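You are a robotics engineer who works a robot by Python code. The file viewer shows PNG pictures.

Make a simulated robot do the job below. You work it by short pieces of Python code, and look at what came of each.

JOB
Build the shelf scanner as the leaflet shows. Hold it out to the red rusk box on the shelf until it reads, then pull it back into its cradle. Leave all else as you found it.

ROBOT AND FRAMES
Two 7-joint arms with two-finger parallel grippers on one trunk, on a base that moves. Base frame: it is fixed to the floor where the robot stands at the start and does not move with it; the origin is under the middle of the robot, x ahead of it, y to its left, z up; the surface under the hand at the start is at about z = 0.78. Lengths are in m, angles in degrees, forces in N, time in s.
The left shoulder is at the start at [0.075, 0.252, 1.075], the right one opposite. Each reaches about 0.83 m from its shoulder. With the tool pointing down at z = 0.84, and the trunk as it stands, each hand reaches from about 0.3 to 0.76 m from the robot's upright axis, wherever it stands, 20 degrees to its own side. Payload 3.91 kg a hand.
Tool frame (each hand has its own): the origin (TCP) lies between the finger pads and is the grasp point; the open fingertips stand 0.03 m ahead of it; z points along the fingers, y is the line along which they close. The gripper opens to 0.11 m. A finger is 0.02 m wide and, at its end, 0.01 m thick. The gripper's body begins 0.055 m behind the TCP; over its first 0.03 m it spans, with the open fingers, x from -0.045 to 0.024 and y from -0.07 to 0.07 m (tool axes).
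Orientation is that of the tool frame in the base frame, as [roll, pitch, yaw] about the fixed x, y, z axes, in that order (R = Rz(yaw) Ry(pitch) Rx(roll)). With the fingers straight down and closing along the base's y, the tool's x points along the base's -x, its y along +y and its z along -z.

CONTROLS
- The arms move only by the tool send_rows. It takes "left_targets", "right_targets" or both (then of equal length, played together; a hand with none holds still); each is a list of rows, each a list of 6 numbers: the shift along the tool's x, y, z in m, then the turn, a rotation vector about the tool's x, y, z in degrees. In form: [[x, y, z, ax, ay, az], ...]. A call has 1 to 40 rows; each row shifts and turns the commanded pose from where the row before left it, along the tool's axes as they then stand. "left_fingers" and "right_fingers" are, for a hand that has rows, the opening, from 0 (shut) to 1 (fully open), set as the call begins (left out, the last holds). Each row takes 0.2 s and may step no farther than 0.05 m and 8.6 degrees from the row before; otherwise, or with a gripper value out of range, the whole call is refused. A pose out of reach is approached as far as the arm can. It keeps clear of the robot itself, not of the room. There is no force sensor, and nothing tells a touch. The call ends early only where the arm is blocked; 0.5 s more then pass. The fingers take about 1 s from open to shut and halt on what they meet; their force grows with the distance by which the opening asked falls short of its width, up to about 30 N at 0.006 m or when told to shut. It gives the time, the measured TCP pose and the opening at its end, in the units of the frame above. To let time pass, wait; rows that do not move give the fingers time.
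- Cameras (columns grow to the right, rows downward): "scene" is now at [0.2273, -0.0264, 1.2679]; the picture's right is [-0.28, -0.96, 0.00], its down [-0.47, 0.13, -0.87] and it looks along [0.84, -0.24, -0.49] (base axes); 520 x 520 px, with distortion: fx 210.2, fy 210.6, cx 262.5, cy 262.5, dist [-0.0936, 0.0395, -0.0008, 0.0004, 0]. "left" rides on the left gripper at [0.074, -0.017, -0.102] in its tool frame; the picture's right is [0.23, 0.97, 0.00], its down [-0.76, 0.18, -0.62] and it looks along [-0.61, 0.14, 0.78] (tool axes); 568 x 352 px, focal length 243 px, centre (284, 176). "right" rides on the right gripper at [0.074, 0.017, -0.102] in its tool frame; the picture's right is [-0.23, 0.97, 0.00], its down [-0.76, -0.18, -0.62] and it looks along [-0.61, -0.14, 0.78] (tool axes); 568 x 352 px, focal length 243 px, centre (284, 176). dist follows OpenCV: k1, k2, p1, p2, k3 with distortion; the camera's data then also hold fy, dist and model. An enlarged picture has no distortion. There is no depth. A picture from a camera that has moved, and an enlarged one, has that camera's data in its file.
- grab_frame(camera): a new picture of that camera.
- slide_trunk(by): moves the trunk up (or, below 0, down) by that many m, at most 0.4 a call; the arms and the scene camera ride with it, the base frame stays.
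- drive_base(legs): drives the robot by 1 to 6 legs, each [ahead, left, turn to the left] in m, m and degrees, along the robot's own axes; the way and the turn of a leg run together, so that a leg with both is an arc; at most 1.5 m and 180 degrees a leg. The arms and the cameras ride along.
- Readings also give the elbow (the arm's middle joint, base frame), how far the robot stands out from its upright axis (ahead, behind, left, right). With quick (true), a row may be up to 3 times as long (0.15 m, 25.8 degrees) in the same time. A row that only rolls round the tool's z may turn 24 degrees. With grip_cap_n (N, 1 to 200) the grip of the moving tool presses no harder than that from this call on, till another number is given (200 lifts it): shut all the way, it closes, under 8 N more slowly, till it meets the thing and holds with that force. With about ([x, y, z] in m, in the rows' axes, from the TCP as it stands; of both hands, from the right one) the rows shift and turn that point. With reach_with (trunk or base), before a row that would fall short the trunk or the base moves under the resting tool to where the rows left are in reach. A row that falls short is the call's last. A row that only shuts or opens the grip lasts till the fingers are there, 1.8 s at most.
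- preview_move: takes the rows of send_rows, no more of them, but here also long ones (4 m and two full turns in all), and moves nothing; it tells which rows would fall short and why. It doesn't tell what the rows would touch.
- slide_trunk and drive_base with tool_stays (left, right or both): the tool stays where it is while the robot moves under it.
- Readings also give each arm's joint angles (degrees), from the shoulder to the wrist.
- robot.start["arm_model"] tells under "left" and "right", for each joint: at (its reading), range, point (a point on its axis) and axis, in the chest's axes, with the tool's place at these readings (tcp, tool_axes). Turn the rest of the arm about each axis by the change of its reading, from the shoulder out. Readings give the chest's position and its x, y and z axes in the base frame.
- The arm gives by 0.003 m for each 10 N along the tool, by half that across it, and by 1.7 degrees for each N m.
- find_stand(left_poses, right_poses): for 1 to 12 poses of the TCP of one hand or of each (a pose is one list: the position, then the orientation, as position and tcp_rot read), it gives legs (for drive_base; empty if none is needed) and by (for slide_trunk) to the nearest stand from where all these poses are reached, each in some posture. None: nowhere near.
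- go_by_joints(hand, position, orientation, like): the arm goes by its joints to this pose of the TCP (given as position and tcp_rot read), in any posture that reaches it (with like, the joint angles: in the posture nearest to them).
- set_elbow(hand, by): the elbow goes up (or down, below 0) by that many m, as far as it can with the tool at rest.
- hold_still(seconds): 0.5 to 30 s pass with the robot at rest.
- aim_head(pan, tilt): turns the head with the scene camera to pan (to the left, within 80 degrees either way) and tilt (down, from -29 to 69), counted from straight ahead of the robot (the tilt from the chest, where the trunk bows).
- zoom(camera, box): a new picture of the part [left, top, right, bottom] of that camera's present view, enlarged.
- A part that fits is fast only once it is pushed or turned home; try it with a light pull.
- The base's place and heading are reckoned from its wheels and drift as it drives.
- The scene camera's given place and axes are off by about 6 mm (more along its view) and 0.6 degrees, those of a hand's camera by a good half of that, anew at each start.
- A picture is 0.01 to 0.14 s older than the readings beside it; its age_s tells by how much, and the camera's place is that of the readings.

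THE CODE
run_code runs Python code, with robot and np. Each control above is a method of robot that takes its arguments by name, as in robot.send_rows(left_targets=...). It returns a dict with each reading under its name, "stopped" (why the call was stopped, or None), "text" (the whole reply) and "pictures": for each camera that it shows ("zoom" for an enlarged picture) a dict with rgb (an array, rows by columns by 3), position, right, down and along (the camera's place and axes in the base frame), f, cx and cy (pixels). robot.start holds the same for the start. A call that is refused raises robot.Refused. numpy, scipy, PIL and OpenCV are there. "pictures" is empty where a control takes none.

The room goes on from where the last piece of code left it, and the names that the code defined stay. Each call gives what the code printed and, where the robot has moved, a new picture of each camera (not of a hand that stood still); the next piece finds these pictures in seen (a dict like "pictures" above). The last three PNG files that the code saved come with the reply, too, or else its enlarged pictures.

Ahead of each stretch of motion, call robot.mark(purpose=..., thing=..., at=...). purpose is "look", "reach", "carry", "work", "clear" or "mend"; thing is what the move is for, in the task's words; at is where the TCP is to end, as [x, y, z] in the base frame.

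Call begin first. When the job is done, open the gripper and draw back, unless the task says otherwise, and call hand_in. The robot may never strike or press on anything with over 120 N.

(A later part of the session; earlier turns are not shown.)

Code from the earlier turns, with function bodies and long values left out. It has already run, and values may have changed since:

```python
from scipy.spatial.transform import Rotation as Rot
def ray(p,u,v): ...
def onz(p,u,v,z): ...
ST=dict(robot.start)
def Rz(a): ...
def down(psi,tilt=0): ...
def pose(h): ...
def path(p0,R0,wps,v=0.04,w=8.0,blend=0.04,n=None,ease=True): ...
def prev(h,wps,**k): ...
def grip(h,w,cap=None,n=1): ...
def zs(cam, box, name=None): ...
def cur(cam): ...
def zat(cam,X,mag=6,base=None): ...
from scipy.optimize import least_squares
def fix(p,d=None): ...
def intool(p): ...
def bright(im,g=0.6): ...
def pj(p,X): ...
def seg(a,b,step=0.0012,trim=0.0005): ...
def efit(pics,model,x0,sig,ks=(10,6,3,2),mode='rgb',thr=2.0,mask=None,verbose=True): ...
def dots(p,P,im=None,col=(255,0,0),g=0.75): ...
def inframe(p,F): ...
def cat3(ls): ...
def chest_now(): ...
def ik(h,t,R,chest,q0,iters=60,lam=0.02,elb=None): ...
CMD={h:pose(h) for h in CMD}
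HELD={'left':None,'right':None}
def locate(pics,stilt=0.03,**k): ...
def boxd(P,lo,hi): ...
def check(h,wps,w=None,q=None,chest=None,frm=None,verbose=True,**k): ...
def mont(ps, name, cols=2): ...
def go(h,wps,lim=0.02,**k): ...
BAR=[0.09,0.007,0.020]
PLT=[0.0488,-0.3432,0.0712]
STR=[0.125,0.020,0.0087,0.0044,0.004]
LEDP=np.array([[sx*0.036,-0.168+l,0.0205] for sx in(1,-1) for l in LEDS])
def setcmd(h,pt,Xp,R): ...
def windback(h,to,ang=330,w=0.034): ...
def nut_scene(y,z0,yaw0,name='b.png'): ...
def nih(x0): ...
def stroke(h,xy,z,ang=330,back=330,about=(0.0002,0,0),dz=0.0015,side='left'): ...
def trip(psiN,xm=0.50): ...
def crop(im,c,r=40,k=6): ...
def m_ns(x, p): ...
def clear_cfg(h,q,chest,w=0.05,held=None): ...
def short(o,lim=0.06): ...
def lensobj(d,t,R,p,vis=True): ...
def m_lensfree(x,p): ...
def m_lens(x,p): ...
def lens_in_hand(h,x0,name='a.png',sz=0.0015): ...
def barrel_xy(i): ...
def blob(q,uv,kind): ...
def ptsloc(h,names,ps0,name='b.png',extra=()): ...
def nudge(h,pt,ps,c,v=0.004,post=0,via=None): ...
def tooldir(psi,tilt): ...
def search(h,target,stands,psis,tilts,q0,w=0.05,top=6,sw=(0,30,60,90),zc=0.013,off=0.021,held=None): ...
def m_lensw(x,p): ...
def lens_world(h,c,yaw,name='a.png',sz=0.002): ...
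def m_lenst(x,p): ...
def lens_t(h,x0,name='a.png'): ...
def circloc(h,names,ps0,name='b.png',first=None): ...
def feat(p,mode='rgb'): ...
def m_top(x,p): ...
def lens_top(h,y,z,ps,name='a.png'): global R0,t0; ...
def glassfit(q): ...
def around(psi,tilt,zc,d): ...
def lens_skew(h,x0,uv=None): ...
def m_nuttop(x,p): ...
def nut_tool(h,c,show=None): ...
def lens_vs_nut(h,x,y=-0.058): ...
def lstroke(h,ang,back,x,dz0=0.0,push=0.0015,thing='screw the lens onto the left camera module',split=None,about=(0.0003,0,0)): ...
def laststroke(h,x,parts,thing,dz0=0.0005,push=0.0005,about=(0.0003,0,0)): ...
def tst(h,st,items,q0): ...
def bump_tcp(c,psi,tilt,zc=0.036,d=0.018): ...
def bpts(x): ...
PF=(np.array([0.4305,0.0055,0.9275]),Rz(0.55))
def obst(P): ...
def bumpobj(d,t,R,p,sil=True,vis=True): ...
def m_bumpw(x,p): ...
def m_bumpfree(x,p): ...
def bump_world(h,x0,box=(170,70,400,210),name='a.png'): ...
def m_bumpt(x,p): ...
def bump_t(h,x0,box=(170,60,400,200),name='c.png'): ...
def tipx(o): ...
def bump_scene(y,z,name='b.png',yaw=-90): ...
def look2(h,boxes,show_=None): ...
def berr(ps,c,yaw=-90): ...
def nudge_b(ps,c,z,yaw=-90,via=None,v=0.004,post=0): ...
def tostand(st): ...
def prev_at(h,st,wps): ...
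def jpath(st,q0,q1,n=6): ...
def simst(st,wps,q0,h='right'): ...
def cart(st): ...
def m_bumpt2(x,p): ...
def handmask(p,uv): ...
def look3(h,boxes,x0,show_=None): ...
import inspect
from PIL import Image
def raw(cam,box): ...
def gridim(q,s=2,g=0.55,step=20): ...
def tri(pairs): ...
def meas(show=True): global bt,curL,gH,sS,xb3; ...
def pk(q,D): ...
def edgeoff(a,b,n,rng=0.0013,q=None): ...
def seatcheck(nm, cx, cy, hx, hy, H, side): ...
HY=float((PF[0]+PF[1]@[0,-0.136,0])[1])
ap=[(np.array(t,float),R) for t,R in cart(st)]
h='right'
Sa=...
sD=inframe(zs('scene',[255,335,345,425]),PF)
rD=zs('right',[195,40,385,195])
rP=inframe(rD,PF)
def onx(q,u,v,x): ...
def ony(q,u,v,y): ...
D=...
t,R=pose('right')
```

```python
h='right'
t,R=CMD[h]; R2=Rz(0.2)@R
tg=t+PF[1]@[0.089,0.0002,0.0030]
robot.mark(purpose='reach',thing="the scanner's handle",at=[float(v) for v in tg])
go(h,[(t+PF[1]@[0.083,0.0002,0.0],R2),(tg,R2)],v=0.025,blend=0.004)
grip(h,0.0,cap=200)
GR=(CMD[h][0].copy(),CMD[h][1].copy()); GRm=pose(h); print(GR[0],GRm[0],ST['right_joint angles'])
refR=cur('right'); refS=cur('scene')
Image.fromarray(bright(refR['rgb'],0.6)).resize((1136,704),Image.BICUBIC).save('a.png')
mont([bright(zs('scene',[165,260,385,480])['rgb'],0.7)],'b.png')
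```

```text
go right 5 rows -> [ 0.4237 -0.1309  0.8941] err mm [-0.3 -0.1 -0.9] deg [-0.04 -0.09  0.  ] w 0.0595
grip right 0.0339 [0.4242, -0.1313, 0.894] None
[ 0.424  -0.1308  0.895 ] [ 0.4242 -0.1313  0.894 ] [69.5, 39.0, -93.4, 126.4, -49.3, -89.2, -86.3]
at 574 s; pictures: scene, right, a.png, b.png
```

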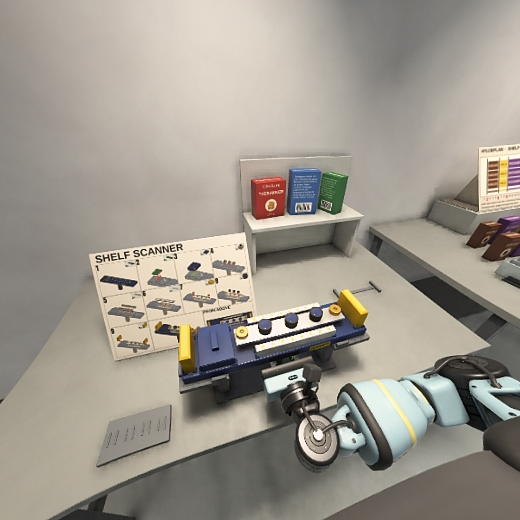

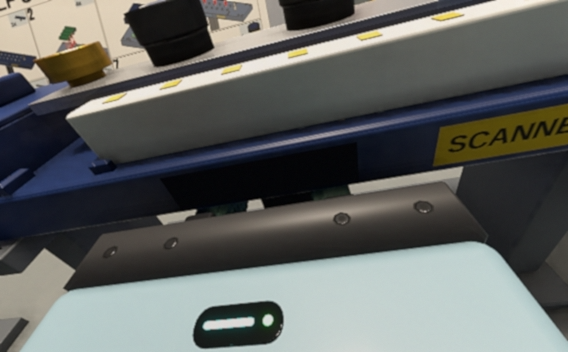

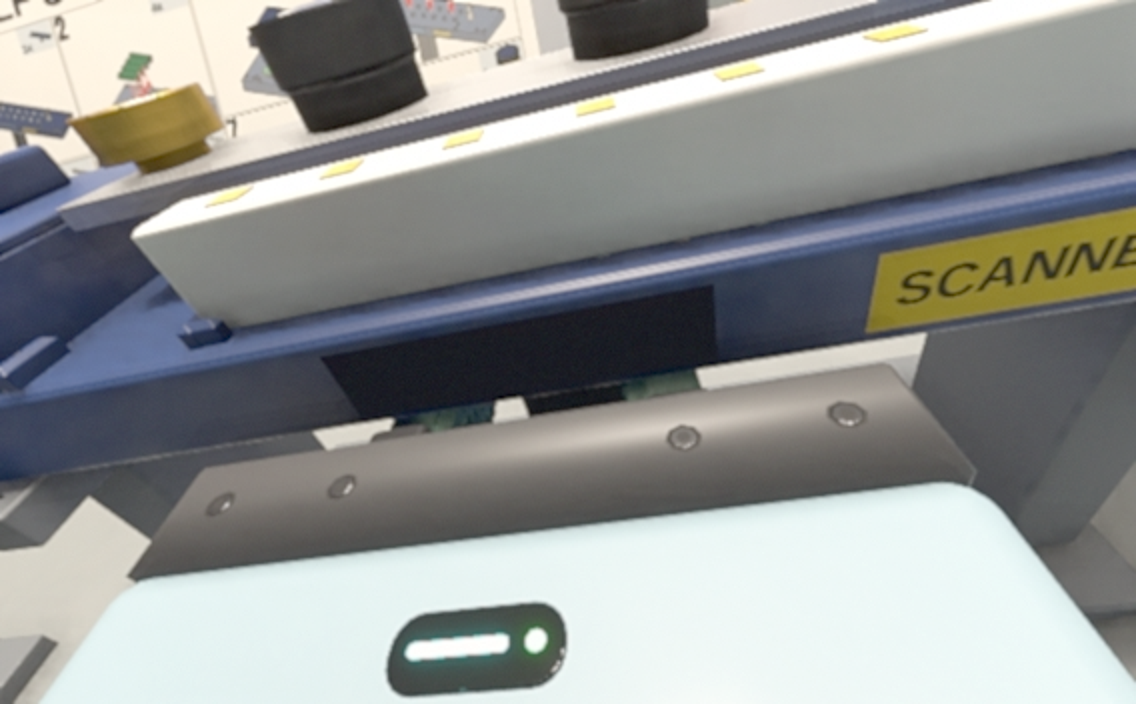

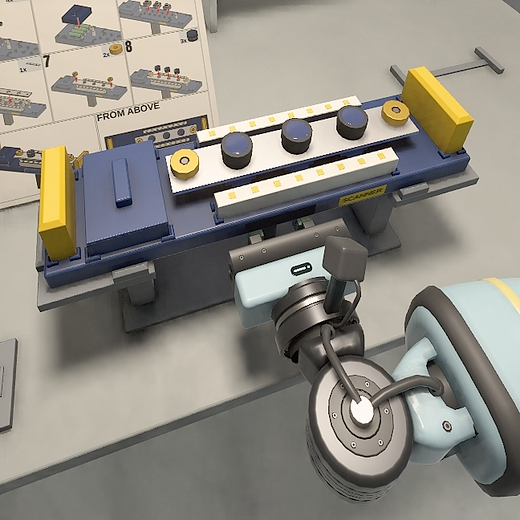

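```python
h='right'
t,R=GRm
HELD[h]=([(0,-0.136,0.0525,0.21,-0.021,0.022),(0,0.055,0.041,0.01,0,0.051),(0,-0.327,0.041,0.01,0,0.051),(0,-0.168,0.016,0.125,0,0.044),(0,-0.134,0.0175,0.0175,-0.116,-0.02)],R.T@(PF[0]-t),R.T@PF[1])
robot.mark(purpose='carry',thing='the scanner to the red rusk box',at=[0.60,-0.218,1.115])
go(h,[(GR[0]+[0,0,0.03],None)],v=0.012)
OUT=[(np.array([0.462,-0.15,0.985]),down(180,72)),(np.array([0.52,-0.19,1.08]),down(180,35)),(np.array([0.56,-0.218,1.12]),down(180,3)),(np.array([0.60,-0.218,1.115]),down(180,-7))]
prev(h,OUT,frm=CMD[h],v=0.03,w=5,blend=0.04)
b=check(h,OUT,blend=0.04); print({k:round(float(v[0]),3) for k,v in b.items()})
r=cur('right'); mont([bright(refR['rgb'],0.6),bright(r['rgb'],0.6)],'a.png')
```

```text
go right 4 rows -> [ 0.4224 -0.1289  0.9241] err mm [-1.6  1.9 -0.9] deg [-0.17  0.1   0.1 ] w 0.0339
21 rows: every row is in reach
right ik err 0.000 end q [ 130   17  -81   43   92 -114 -152] | hand-scanner 0.000, arm-scanner 0.002, hand-leaf 0.034
{('hand', 'leaf'): 0.034, ('hand', 'wall'): 0.297, ('hand', 'shelf'): 0.165, ('hand', 'boxes'): 0.183, ('hand', 'scanner'): 0.0, ('hand', 'table'): 0.079, ('arm', 'leaf'): 0.19, ('arm', 'wall'): 0.326, ('arm', 'shelf'): 0.279, ('arm', 'boxes'): 0.226, ('arm', 'scanner'): 0.002, ('arm', 'table'): 0.112}
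at 576 s; pictures: scene, right, a.png
```

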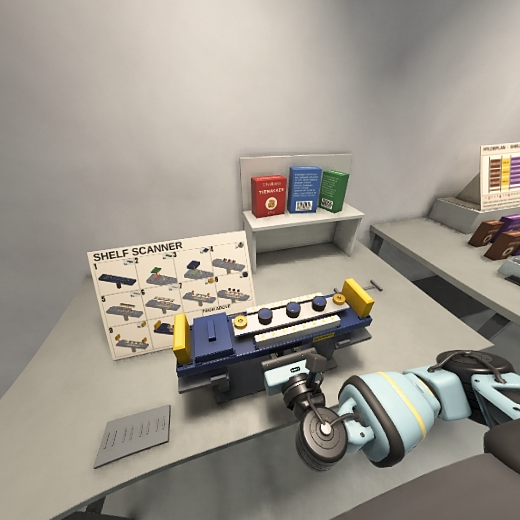

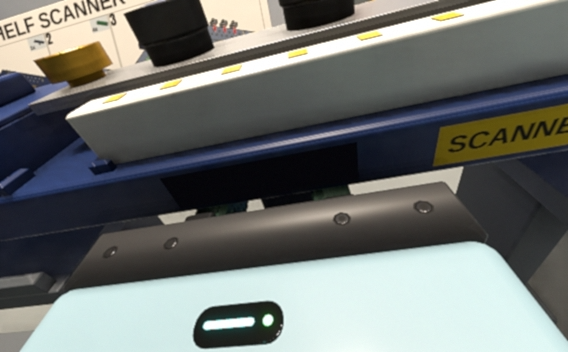

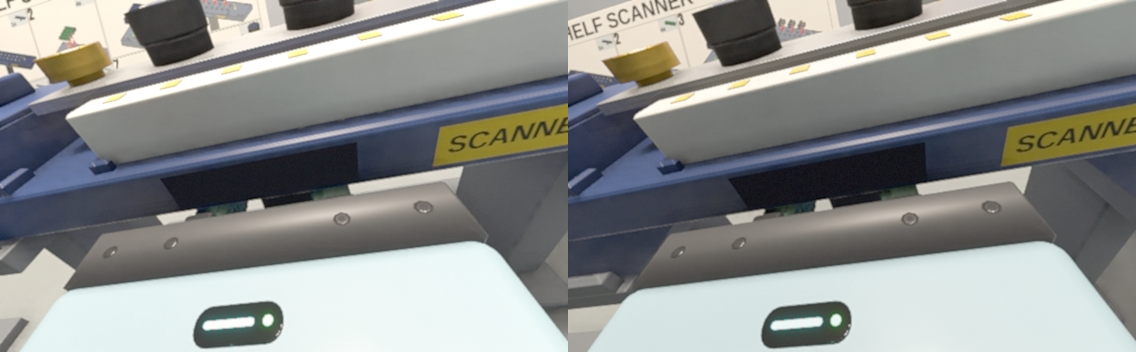

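```python
def armheld(h,wps,q=None,frm=None,chest=None,step=2,**k):
    q=np.array(ST[h+'_joint angles'] if q is None else q); p0,R0=frm or CMD[h]; ch=chest or chest_now(); bs,to,Ro=HELD[h]
    for i,(p,R) in enumerate(path(p0,R0,wps,ease=False,v=0.025,w=5,blend=0.04)):
        q,e,pts=ik(h,p,R,ch,q,iters=12)
        A=np.vstack([pts[a]+np.linspace(0,1,10)[:,None]*(pts[b]-pts[a]) for a,b in((1,3),(3,4),(4,5))])
        Ao=((A-p)@R-to)@Ro
        d=min(boxd(Ao,[cx-hx,cy-hy,z0],[cx+hx,cy+hy,z1]).min() for cx,cy,hx,hy,z0,z1 in bs)-0.06
        dc=boxd((A-PF[0])@PF[1],[-0.067,-0.36,-0.15],[0.067,0.085,-0.012]).min()-0.06
        if i%step==0: print(p.round(3),'e%.3f'%e,q.round().astype(int),'elb',pts[3].round(2),'to scanner %.3f to cradle %.3f'%(d,dc))
    return q
print(ST['right_joint angles'],ST['right_elbow'])
qe=armheld('right',OUT)
```

```text
[71.9, 39.4, -90.6, 132.2, -45.5, -91.2, -91.8] [0.2211, -0.4395, 0.9384]
[ 0.434 -0.136  0.941] e0.000 [ 75  40 -87 135 -36 -92 -95] elb [ 0.23 -0.45  0.95] to scanner 0.085 to cradle 0.062
[ 0.455 -0.147  0.973] e0.000 [  80   42  -78  138  -14  -93 -100] elb [ 0.25 -0.45  0.98] to scanner 0.085 to cradle 0.058
[ 0.472 -0.157  1.001] e0.000 [  86   42  -70  137    7  -95 -105] elb [ 0.26 -0.45  1.01] to scanner 0.084 to cradle 0.073
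[ 0.487 -0.167  1.026] e0.000 [  92   42  -63  133   26  -97 -109] elb [ 0.28 -0.45  1.03] to scanner 0.083 to cradle 0.096
[ 0.502 -0.178  1.051] e0.000 [  97   40  -57  126   42 -100 -114] elb [ 0.29 -0.45  1.06] to scanner 0.081 to cradle 0.118
[ 0.518 -0.189  1.075] e0.000 [ 102   38  -54  116   54 -104 -120] elb [ 0.3  -0.44  1.08] to scanner 0.078 to cradle 0.134
[ 0.53  -0.197  1.09 ] e0.000 [ 106   35  -53  105   63 -109 -125] elb [ 0.31 -0.42  1.1 ] to scanner 0.074 to cradle 0.141
[ 0.542 -0.206  1.102] e0.000 [ 110   32  -52   94   69 -114 -130] elb [ 0.32 -0.41  1.11] to scanner 0.069 to cradle 0.150
[ 0.555 -0.213  1.113] e0.000 [ 118   30  -61   80   79 -114 -134] elb [ 0.33 -0.4   1.15] to scanner 0.071 to cradle 0.185
[ 0.581 -0.218  1.117] e0.000 [ 126   24  -73   60   88 -114 -143] elb [ 0.34 -0.36  1.19] to scanner 0.076 to cradle 0.218
at 576 s; pictures: none, as the robot has not moved
```

```python
h='right'
go(h,OUT,v=0.03,w=5,blend=0.04,post=5)
print(ST['right_joint angles'],ST['right_elbow'],ST['chest position'])
r=cur('right'); mont([bright(refR['rgb'],0.6),bright(r['rgb'],0.6)],'a.png')
Image.fromarray(bright(zs('scene',[150,120,400,370])['rgb'],0.8)).resize((1040,1040),Image.BICUBIC).save('b.png')
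```

```text
go right 26 rows -> [ 0.5987 -0.2164  1.1152] err mm [-1.3  1.6  0.2] deg [ 0.1  -0.1  -0.21] w 0.0339
[130.5, 17.3, -83.9, 43.4, 95.1, -112.4, -151.9] [0.3428, -0.3242, 1.2185] [0.0119, 0.0014, 1.1457]
at 582 s; pictures: scene, right, a.png, b.png
```

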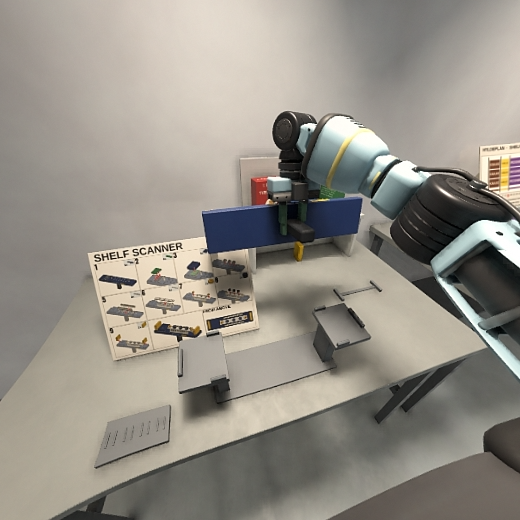

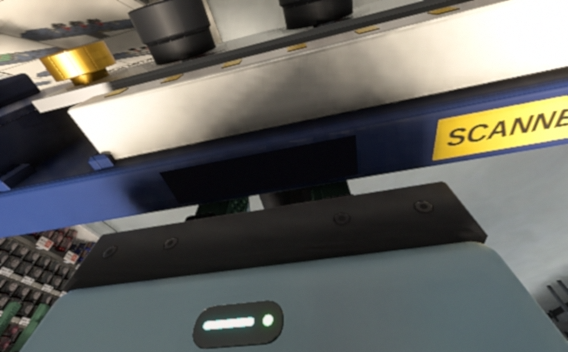

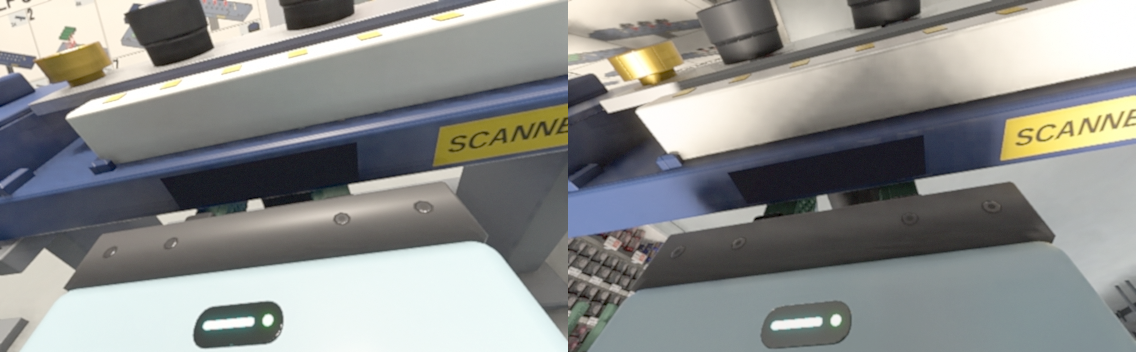

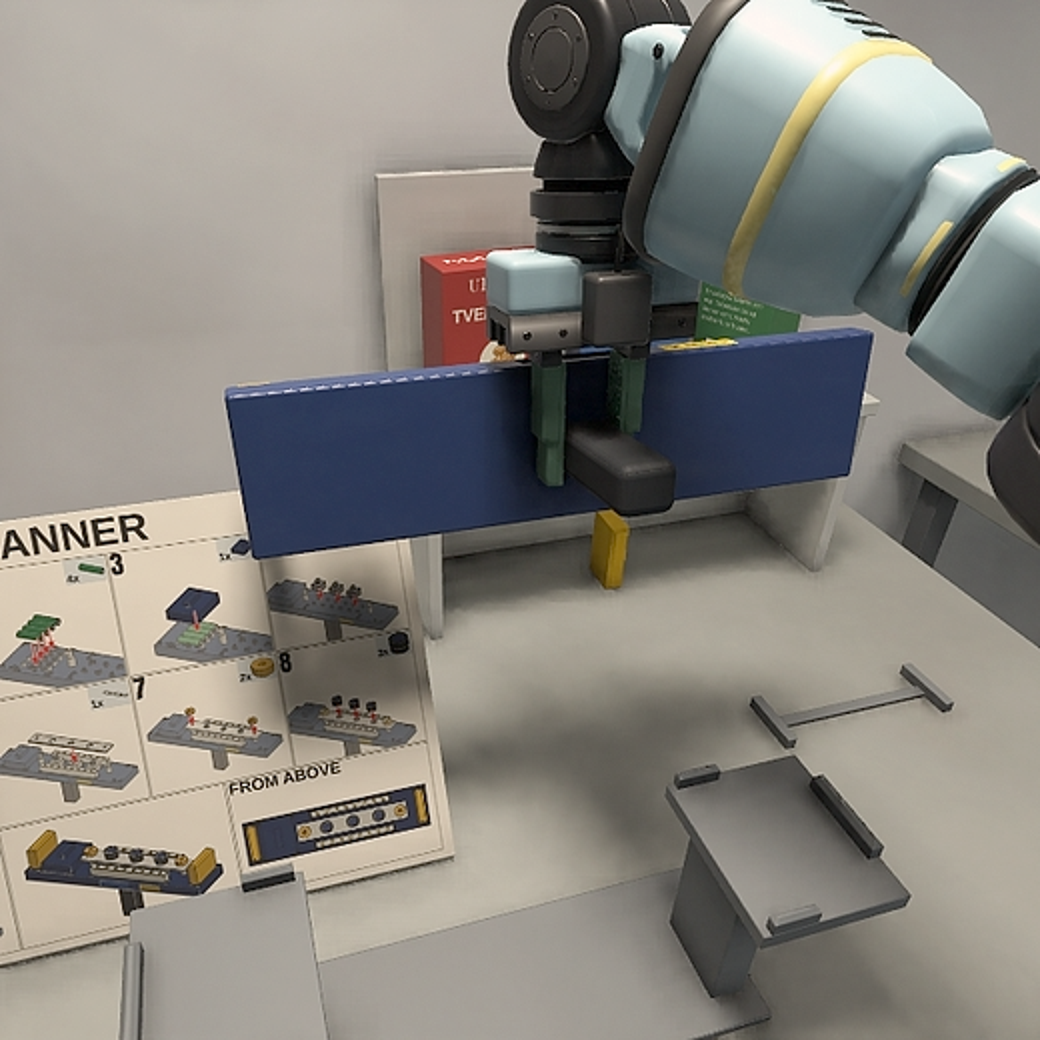

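```python
a=zs('scene',[270,222,330,282]); b_=zs('scene',[190,195,240,245]); c=zs('scene',[325,180,375,230]); d=zs('scene',[235,150,375,290])
mont([bright(k['rgb'],0.7) for k in(a,b_,c,d)],'a.png')
l=robot.grab_frame(camera='left')['pictures']['left']
Image.fromarray(bright(zs('scene',[0,130,390,520])['rgb'],0.8)).resize((1040,1040),Image.BICUBIC).save('b.png')
fa=fix(a); print(onz(fa,260,260,0.80))
```

```text
[ 0.914  -0.4125  0.8   ]
at 582 s; pictures: a.png, b.png
```

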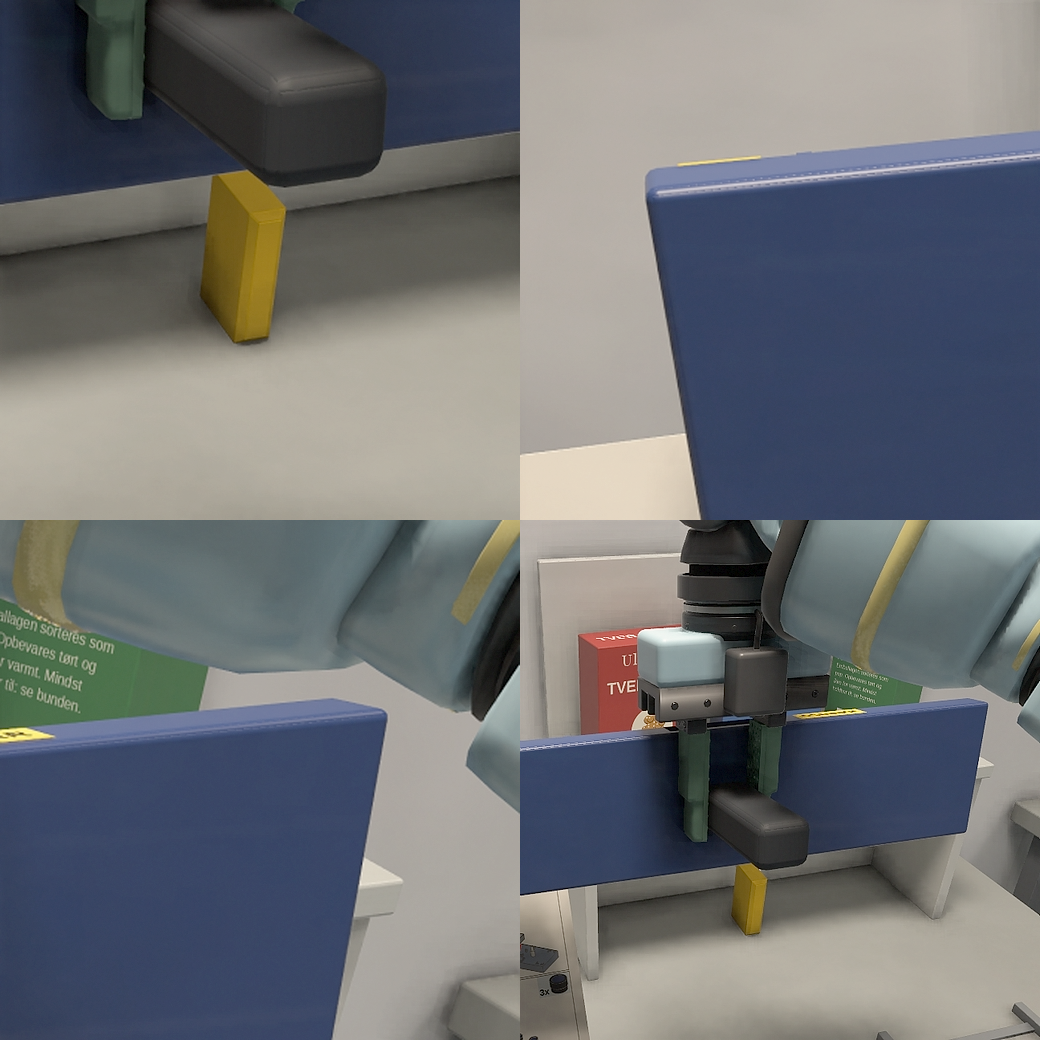

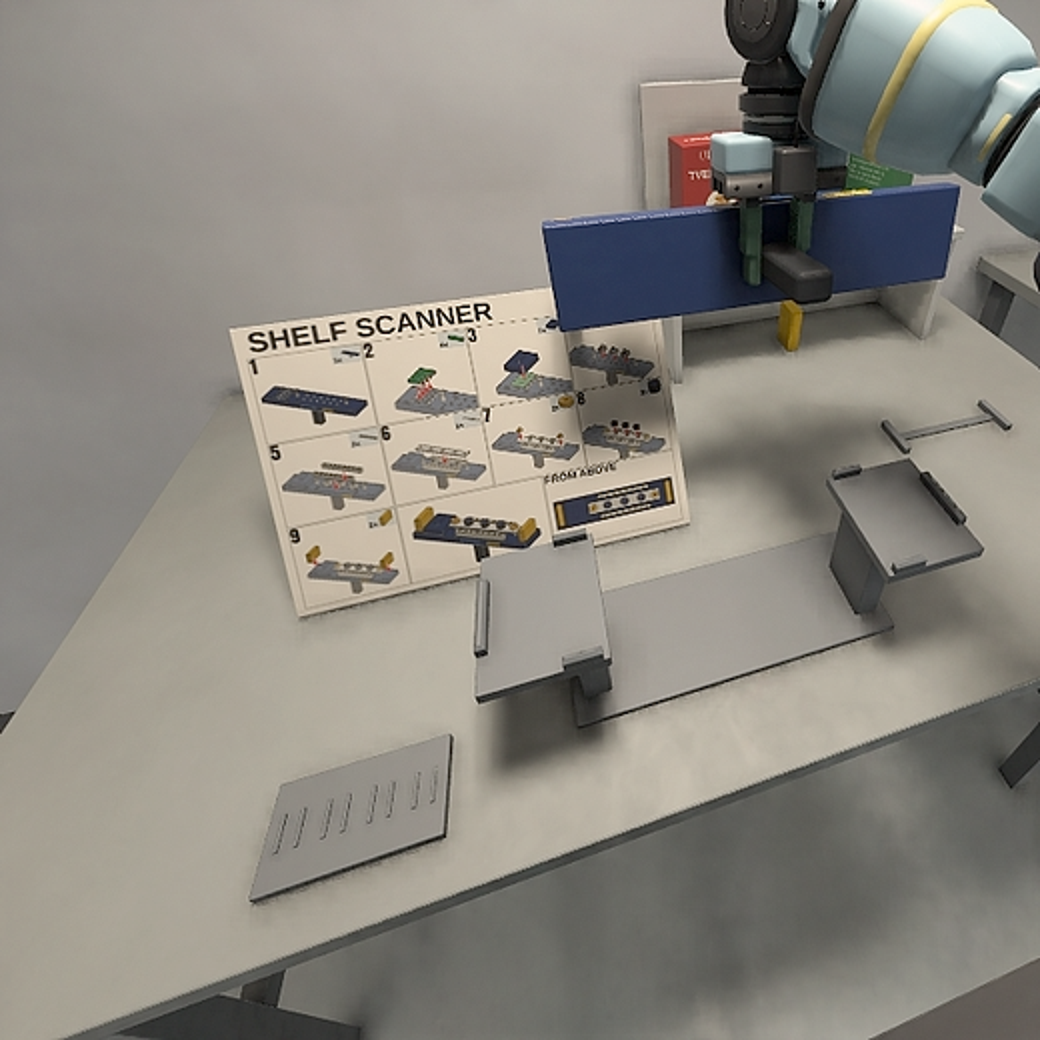

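```python
z1=zs('right',[0,20,190,200]); z2=zs('right',[50,80,150,180]); z3=zs('right',[380,0,568,130]); z4=zs('right',[0,60,110,210])
mont([bright(k['rgb'],0.55) for k in(z1,z2,z3,z4)],'a.png')
def up(im,box,s=4): return np.asarray(Image.fromarray(bright(im,0.6)).crop(box).resize(((box[2]-box[0])*s,(box[3]-box[1])*s),Image.BICUBIC))
Image.fromarray(np.hstack([up(refR['rgb'],(0,0,180,230),3),up(cur('right')['rgb'],(0,0,180,230),3)])).save('b.png')
```

```text
at 582 s; pictures: a.png, b.png
```

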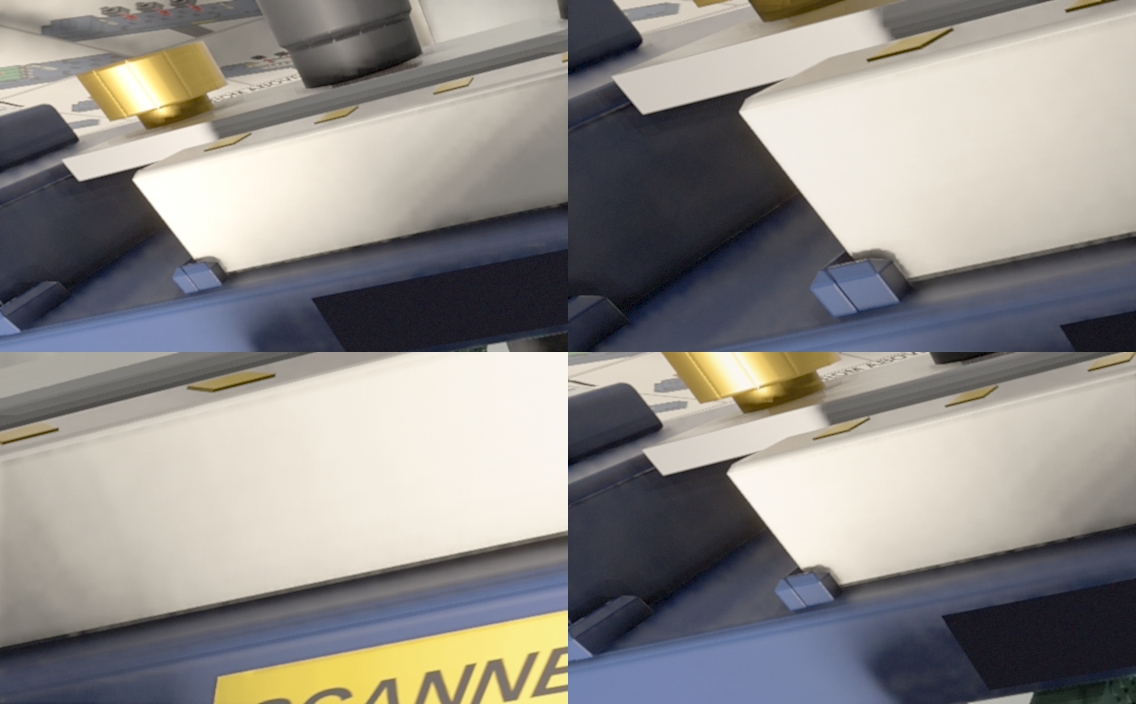

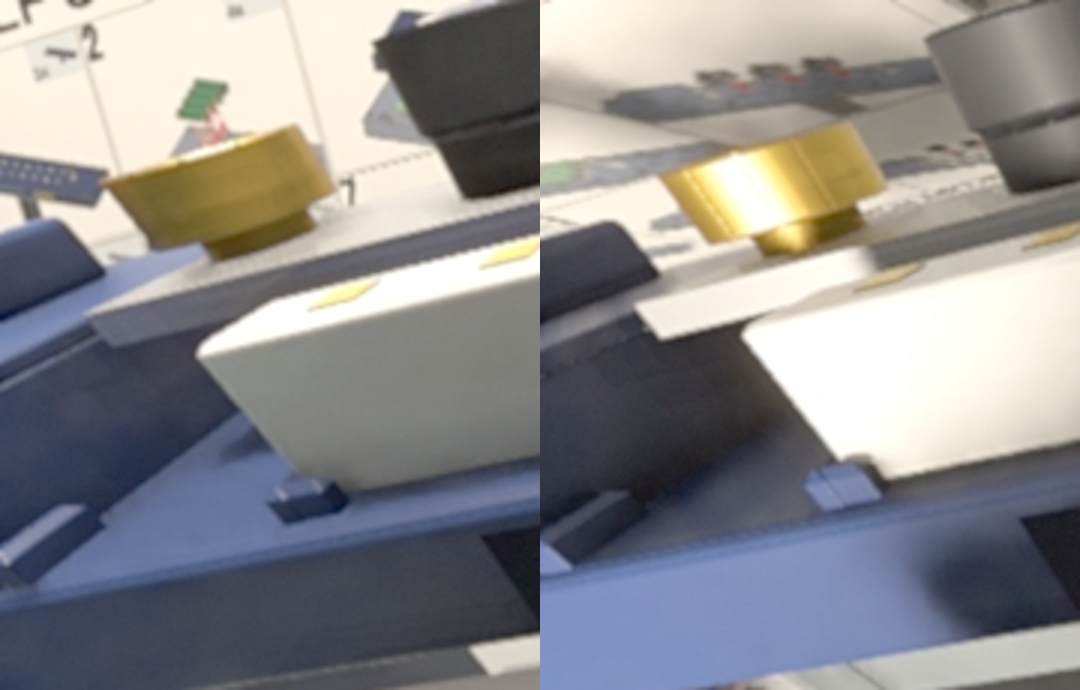

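```python
print(BAR, LEDP[:2], len(LEDP)); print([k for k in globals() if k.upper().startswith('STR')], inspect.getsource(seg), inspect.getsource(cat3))
def upq(p,box,s=3):
    q=dict(intool(p)); im=Image.fromarray(p['rgb']).crop(box).resize(((box[2]-box[0])*s,(box[3]-box[1])*s),Image.BICUBIC)
    q['rgb']=np.asarray(im); q['f']=q['f']*s; q['cx']=(q['cx']+0.5-box[0])*s-0.5; q['cy']=(q['cy']+0.5-box[1])*s-0.5; q['cache']={}; return q
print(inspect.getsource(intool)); print(refR.keys())
```

```text
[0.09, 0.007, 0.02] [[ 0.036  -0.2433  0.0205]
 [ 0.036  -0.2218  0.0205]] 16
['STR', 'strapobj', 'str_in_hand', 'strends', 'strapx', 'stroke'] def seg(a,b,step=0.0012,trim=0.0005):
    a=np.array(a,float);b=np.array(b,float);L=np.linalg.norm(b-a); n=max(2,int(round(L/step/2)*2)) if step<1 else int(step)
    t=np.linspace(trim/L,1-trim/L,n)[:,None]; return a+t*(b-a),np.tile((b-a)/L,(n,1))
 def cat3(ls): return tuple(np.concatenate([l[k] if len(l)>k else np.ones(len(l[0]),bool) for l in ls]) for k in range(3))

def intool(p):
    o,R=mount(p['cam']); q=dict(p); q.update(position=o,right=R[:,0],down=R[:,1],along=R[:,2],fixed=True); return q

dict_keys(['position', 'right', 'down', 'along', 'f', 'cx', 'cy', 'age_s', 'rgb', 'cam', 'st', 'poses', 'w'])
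at 582 s; pictures: none, as the robot has not moved
```

```python
print(STR)
to,Ro=HELD['right'][1:]
nowR=cur('right')
def S3_(a,b,n): return seg(np.array(a)/1000,np.array(b)/1000,step=n)
XF=-52.6
def plate_edges():
    L=[S3_([XF,-99.6,-2.6],[XF,-168.8,-2.6],24),S3_([XF,-99.6,-18],[XF,-168.8,-18],16),S3_([XF,-99.6,-2.6],[XF,-99.6,-18],8),S3_([XF,-168.8,-2.6],[XF,-168.8,-18],8),
       S3_([XF,-193.9,-2.6],[XF,-225,-2.6],12),S3_([XF,-193.9,-18],[XF,-225,-18],12),S3_([XF,-193.9,-2.6],[XF,-193.9,-18],8)]
    for y in(-108,-168):
        for s in(1,-1): L.append(S3_([-3*s*0+0,y+s*12.0,24],[0,y+s*12.0,30],4))
    return cat3(L[:7])
def m_pl(x,p):
    M=plate_edges(); R=Rot.from_rotvec(x[3:6]).as_matrix()@Ro; return M[0]@R.T+to+x[:3],M[1]@R.T,M[2]
res={}
for nm,p in(('ref',refR),('now',nowR)):
    q=upq(p,(0,0,568,260)); x=efit([q],m_pl,np.zeros(6),[.003,.003,.003,.02,.0001,.02] if nm=='ref' else [.003,.003,.003,.02,.0001,.02],ks=(25,12,6,3),thr=0.8); res[nm]=(q,x)
ims=[]
for nm in res:
    q,x=res[nm]; R=Rot.from_rotvec(x[3:6]).as_matrix()@Ro; T=lambda P:P@R.T+to+x[:3]
    B=cat3([S3_([-43,-78,20],[-43,-258,20],60),S3_([-43,-78,0],[-43,-258,0],60),S3_([-29,-78,20],[-29,-258,20],60),S3_([-43,-78,0],[-43,-78,20],8)])
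    ims.append(np.asarray(dots(q,np.vstack([m_pl(x,q)[0],T(B[0])]),g=0.6))[:700,:1300])
Image.fromarray(np.vstack(ims)).save('a.png')
```

```text
[0.125, 0.02, 0.0087, 0.0044, 0.004]
efit n 87 med px 0.52 x [ 0.0015  0.0021 -0.0003  0.0145 -0.      0.0064]
efit n 66 med px 0.56 x [ 0.0123 -0.0002 -0.0115  0.0753 -0.      0.0625]
at 582 s; pictures: a.png
```

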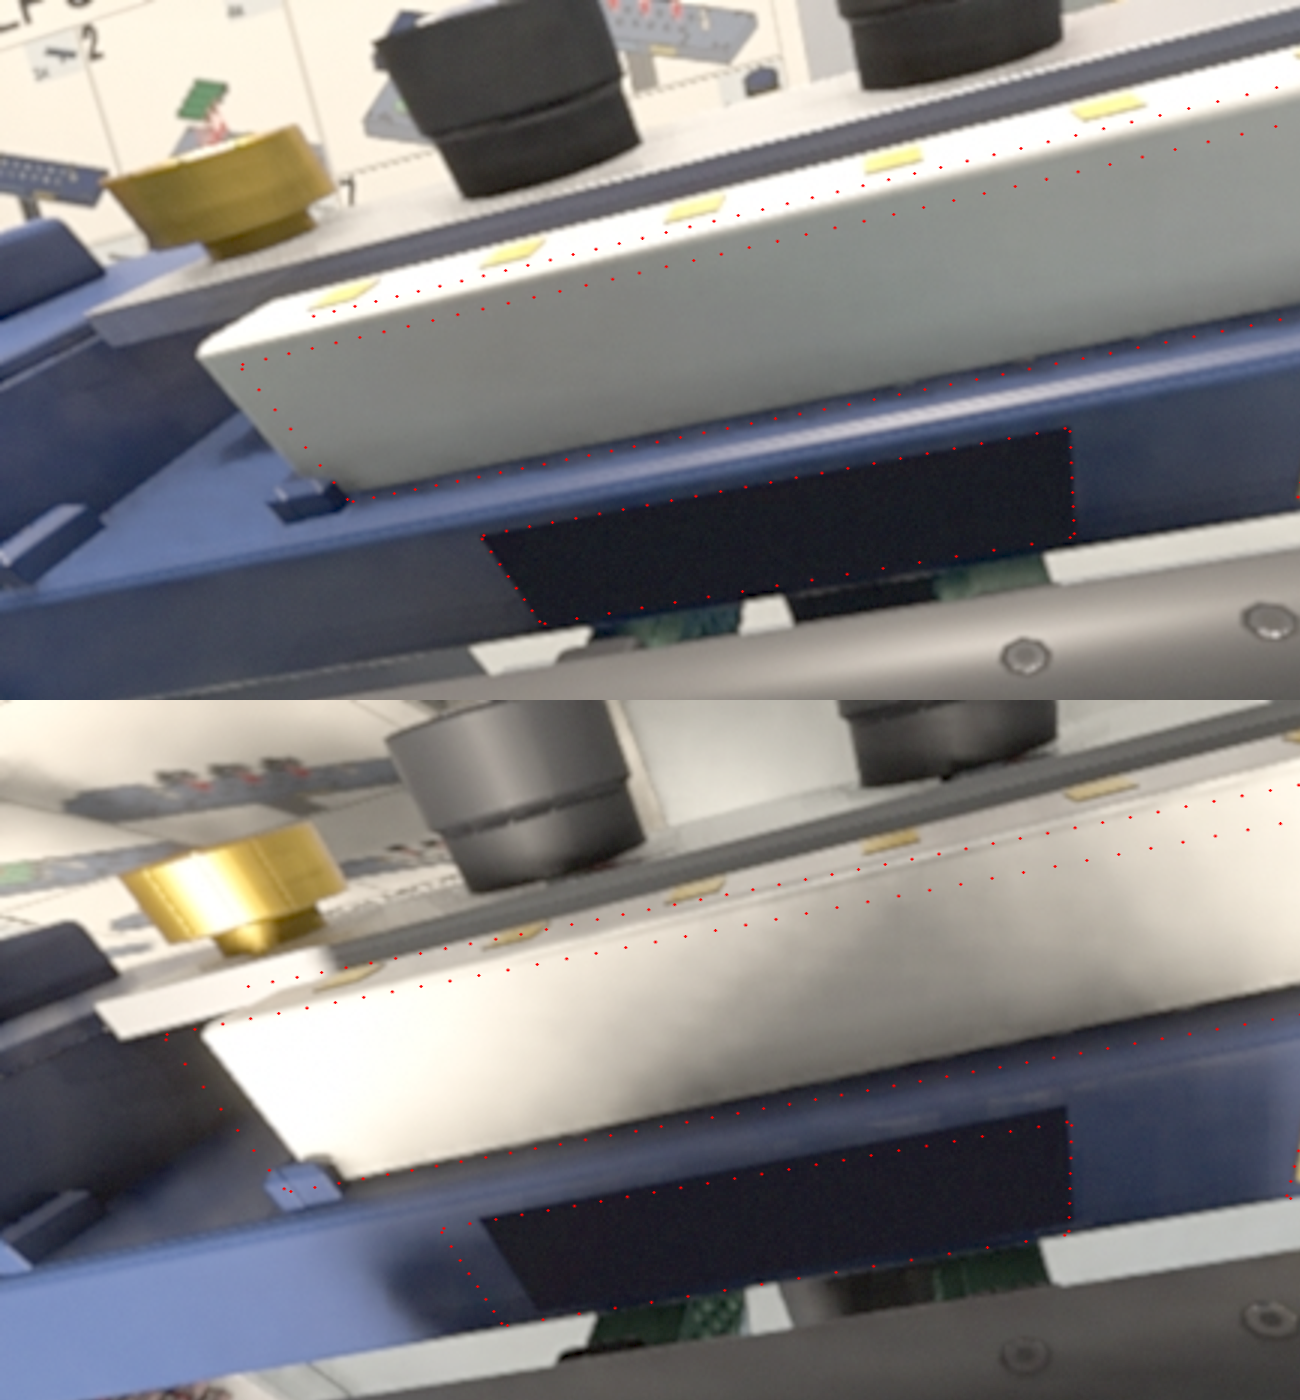

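```python
q0,x0=res['ref']; q1=res['now'][0]
R0=Rot.from_rotvec(x0[3:6]).as_matrix()@Ro; t0=to+x0[:3]
qp=dict(q0); qp.update(position=R0.T@(q0['position']-t0),right=R0.T@q0['right'],down=R0.T@q0['down'],along=R0.T@q0['along'])
def bp(u,v,x): o,d=ray(qp,u,v); return o+d*(x/1000-o[0])/d[0]
rig=[((482,535),(481,518),-52.6),((1070,428),(1067,406),-52.6),((541,623),(540,611),-52.6),((268,503),(264,487),-46.5),((87,316),(96,309),-20),((116,348),(124,340),-20),((103,181),(121,175),-8),((333,193),(346,189),0),((465,198),(470,191),-5),((640,143),(645,141),0),((863,88),(864,85),-2),((1062,40),(1057,38),0),((105,522),(103,508),-36)]
oth={'cover handle':((105,276),(118,273),-2),'bar corner':((197,352),(201,332),-43),'led1':((343,295),(348,277),-36),'led2':((512,253),(516,235),-36),'led4':((893,160),(890,142),-36),'led5':((1108,107),(1101,88),-36)}
X=np.array([bp(*a,x) for a,b,x in rig]); U=np.array([b for a,b,x in rig],float); c=np.array([0,-0.134,-0.03])
T=lambda z,X:(X-c)@Rot.from_rotvec(z[3:]).as_matrix().T+c+z[:3]
s=least_squares(lambda z:np.r_[(pj(qp,T(z,X))-U).ravel(),z/[.003,.0005,.003,.005,.1,.005]],np.zeros(6),x_scale=[.001]*3+[.01]*3); print((s.x[:3]*1000).round(2),np.degrees(s.x[3:]).round(2),'res',(pj(qp,T(s.x,X))-U).round(1).tolist())
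for k,(a,b,x) in oth.items(): print(k,(np.array(b)-pj(qp,T(s.x,bp(*a,x)[None]))[0]).round(1))
```

```text
[ 0.12 -0.15 -0.1 ] [-0.06  2.23  0.08] res [[-1.9, -1.6], [1.5, -0.2], [-2.9, -1.4], [3.1, -0.9], [0.6, -2.6], [-0.1, -1.2], [-3.1, 0.7], [-3.3, 1.3], [1.7, 2.8], [-0.5, -0.2], [-0.4, 0.7], [2.0, 0.9], [2.8, 2.6]]
cover handle [1.1 0.8]
bar corner [-0.3  0. ]
led1 [ 0.6 -1.2]
led2 [ 1.2 -0.7]
led4 [-1.3  0.1]
led5 [-2.3 -0.6]
at 582 s; pictures: none, as the robot has not moved
```

```python
cL=zs('scene',[168,322,243,397]); cR=zs('scene',[305,292,380,367])
gridim(cL,g=0.7).save('a.png'); gridim(cR,g=0.7).save('b.png')
fb=zs('scene',[280,228,320,268]); gridim(fb,g=0.6).save('c.png')
```

```text
at 582 s; pictures: a.png, b.png, c.png
```

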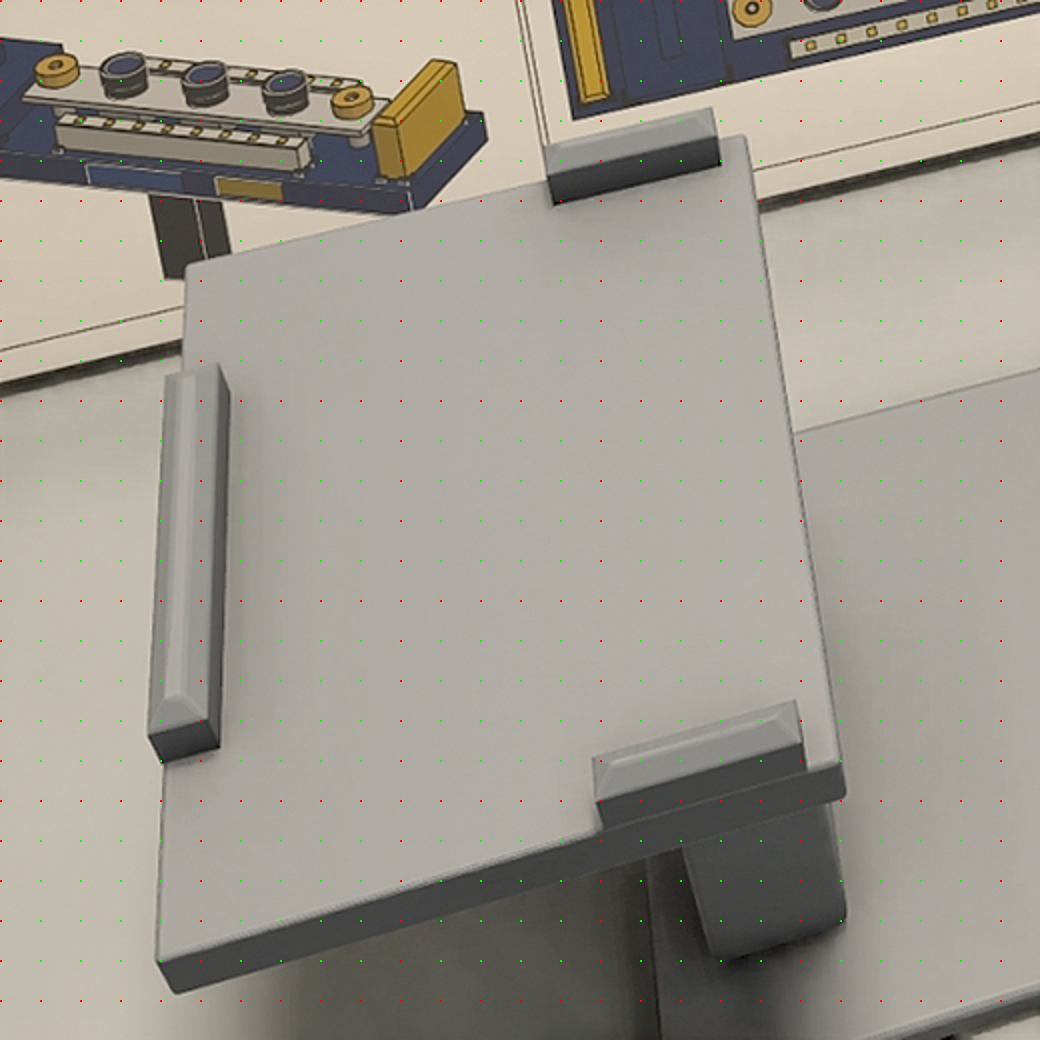

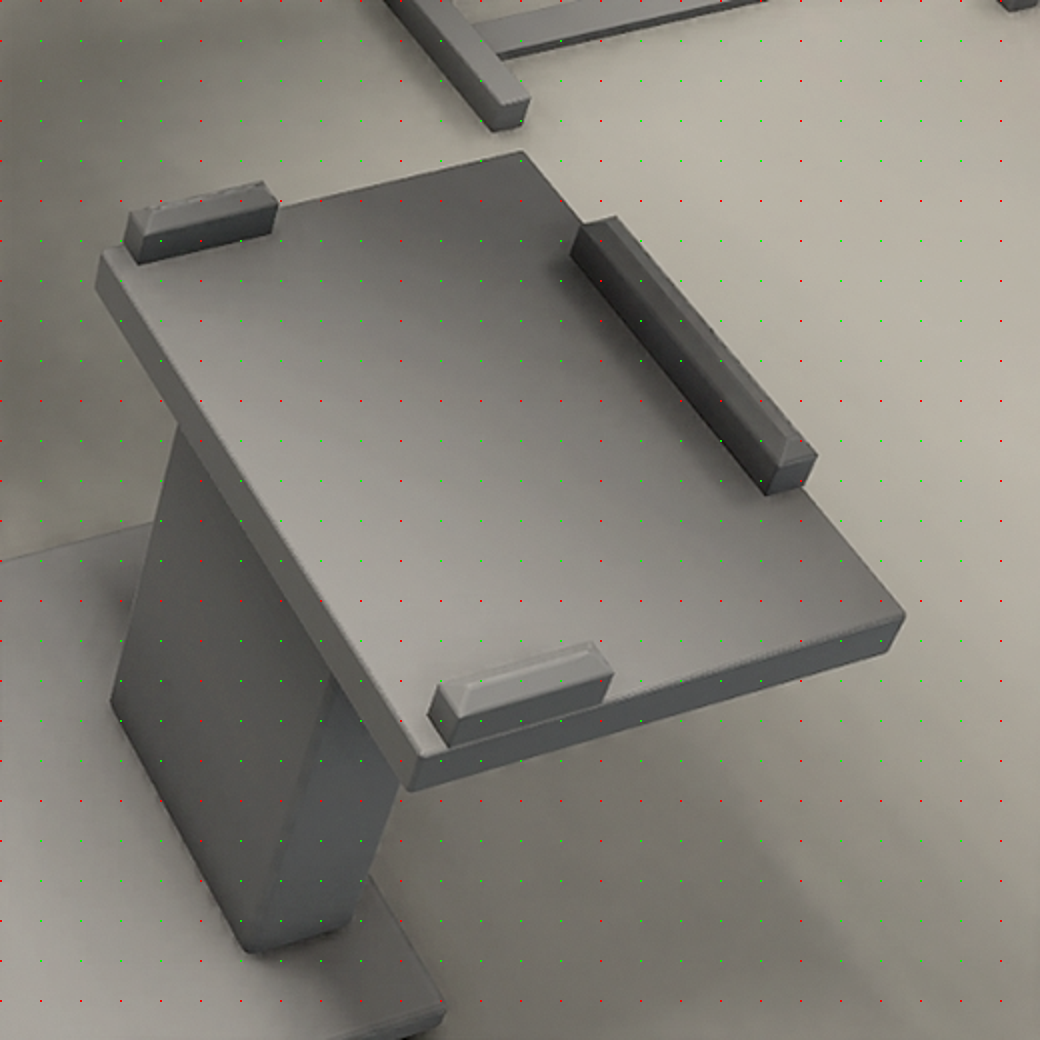

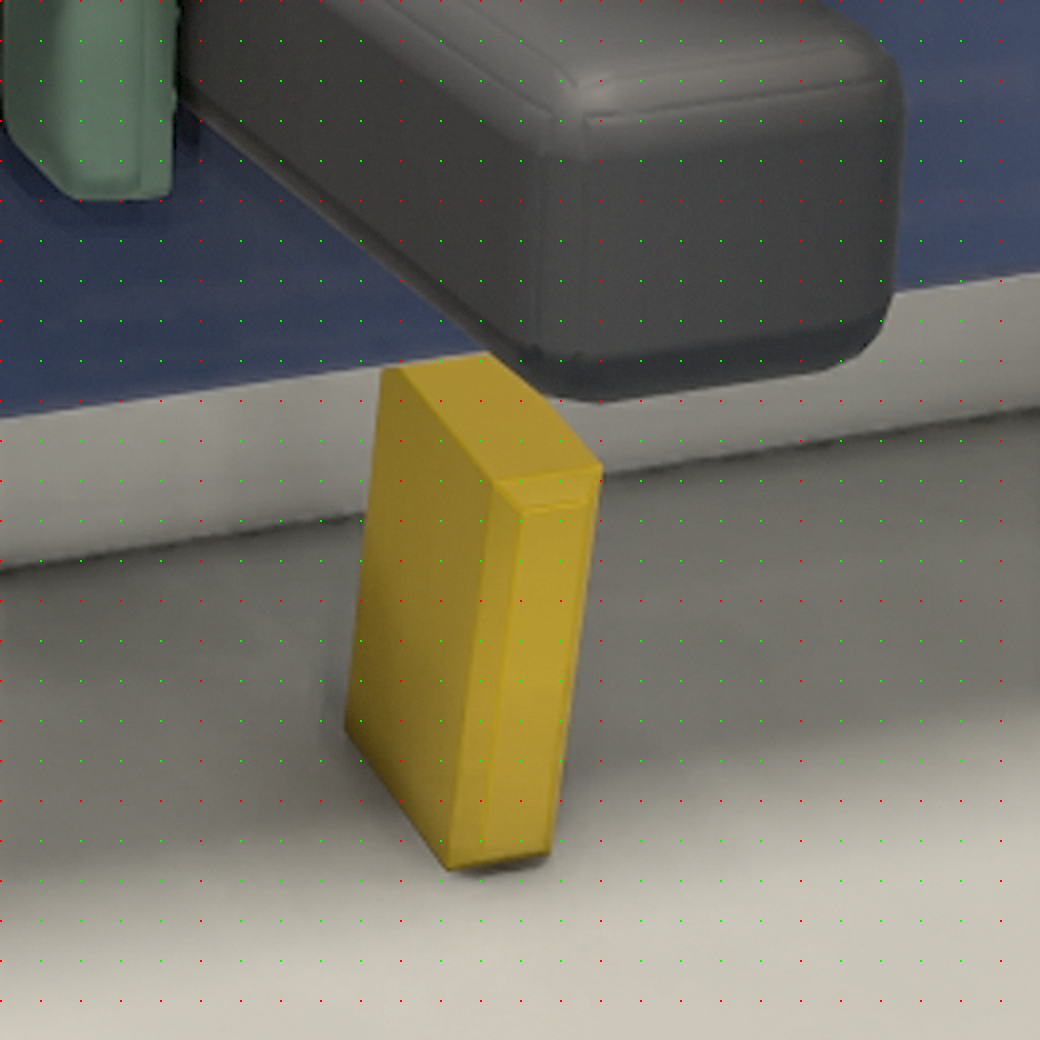

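```python
cLp=inframe(cL,PF); cRp=inframe(cR,PF); zl=-0.021
pk(cLp,{'L ledge near-left':(157,960,zl),'L near-right':(841,762,zl),'L far-left':(186,265,zl),'L far-right':(746,136,zl),'L far stop foot l':(554,206,zl),'L far stop foot r':(720,165,zl),'L near stop foot l':(604,828,zl),'L near stop foot r':(806,770,zl),'L outer foot near-in':(219,747,zl),'L outer foot near-out':(163,762,zl),'L outer foot far-in':(230,420,zl)})
pk(cRp,{'R near-left':(421,756,zl),'R near-right':(906,614,zl),'R far-left':(102,251,zl),'R far-right':(523,151,zl),'R far stop foot l':(138,265,zl),'R far stop foot r':(272,234,zl),'R near stop foot l':(448,746,zl),'R near stop foot l in':(427,714,zl),'R near stop foot r':(604,702,zl),'R outer foot near-in':(766,496,zl),'R outer far-in':(570,256,zl)})
f_=fix(fb)
for k,(u,v,z) in {'foot near-left':(447,870,0.778),'foot near-right':(549,853,0.778),'foot far-left':(344,731,0.778),'top near-left':(494,484,0.8596),'top near-right':(602,466,0.8596)}.items(): print(k,onz(f_,u/2-0.5,v/2-0.5,z).round(4))
```

```text
L ledge near-left [-62.54  78.73 -21.  ]
L near-right [-62.17 -17.42 -21.  ]
L far-left [ 51.61  79.77 -21.  ]
L far-right [ 51.47 -16.71 -21.  ]
L far stop foot l [ 46.13  17.68 -21.  ]
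L far stop foot r [ 46.59 -11.5  -21.  ]
L near stop foot l [-61.94  17.1  -21.  ]
L near stop foot r [-61.89 -12.27 -21.  ]
L outer foot near-in [-34.65  71.4  -21.  ]
L outer foot near-out [-34.63  79.31 -21.  ]
L outer foot far-in [ 19.44  71.51 -21.  ]
R near-left [ -60.98 -254.52  -21.  ]
R near-right [ -60.33 -350.73  -21.  ]
R far-left [  52.92 -254.19  -21.  ]
R far-right [  53.59 -350.45  -21.  ]
R far stop foot l [  47.69 -259.37  -21.  ]
R far stop foot r [  47.64 -288.97  -21.  ]
R near stop foot l [ -60.61 -259.85  -21.  ]
R near stop foot l in [ -54.45 -259.76  -21.  ]
R near stop foot r [ -60.67 -289.8   -21.  ]
R outer foot near-in [ -32.75 -343.26  -21.  ]
R outer far-in [  26.33 -342.91  -21.  ]
foot near-left [ 0.8742 -0.3825  0.778 ]
foot near-right [ 0.8742 -0.402   0.778 ]
foot far-left [ 0.9202 -0.3819  0.778 ]
top near-left [ 0.8701 -0.3808  0.8596]
top near-right [ 0.8708 -0.4006  0.8596]
at 582 s; pictures: none, as the robot has not moved
```

```python
h='right'
robot.mark(purpose='mend',thing='the scanner back into its cradle, to refit the fallen bumper',at=[float(v) for v in GR[0]])
BACK=OUT[-2::-1]+[(GR[0]+[0,0,0.035],GR[1]),(GR[0]+[0,0,0.02],GR[1])]
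go(h,BACK,v=0.03,w=5,blend=0.04)
print(ST['right_joint angles'],ST['right_elbow'],GRm[0])
r=cur('right'); mont([bright(refR['rgb'],0.6),bright(r['rgb'],0.6)],'b.png')
Image.fromarray(bright(zs('scene',[165,260,385,480])['rgb'],0.7)).resize((1040,1040),Image.BICUBIC).save('a.png')
```

```text
go right 22 rows -> [ 0.423  -0.1294  0.9149] err mm [-1.   1.4 -0.1] deg [-0.19 -0.07  0.3 ] w 0.0339
[93.2, 35.4, -114.7, 130.8, -37.9, -103.4, -76.1] [0.286, -0.4217, 1.0035] [ 0.4242 -0.1313  0.894 ]
at 586 s; pictures: scene, right, b.png, a.png
```

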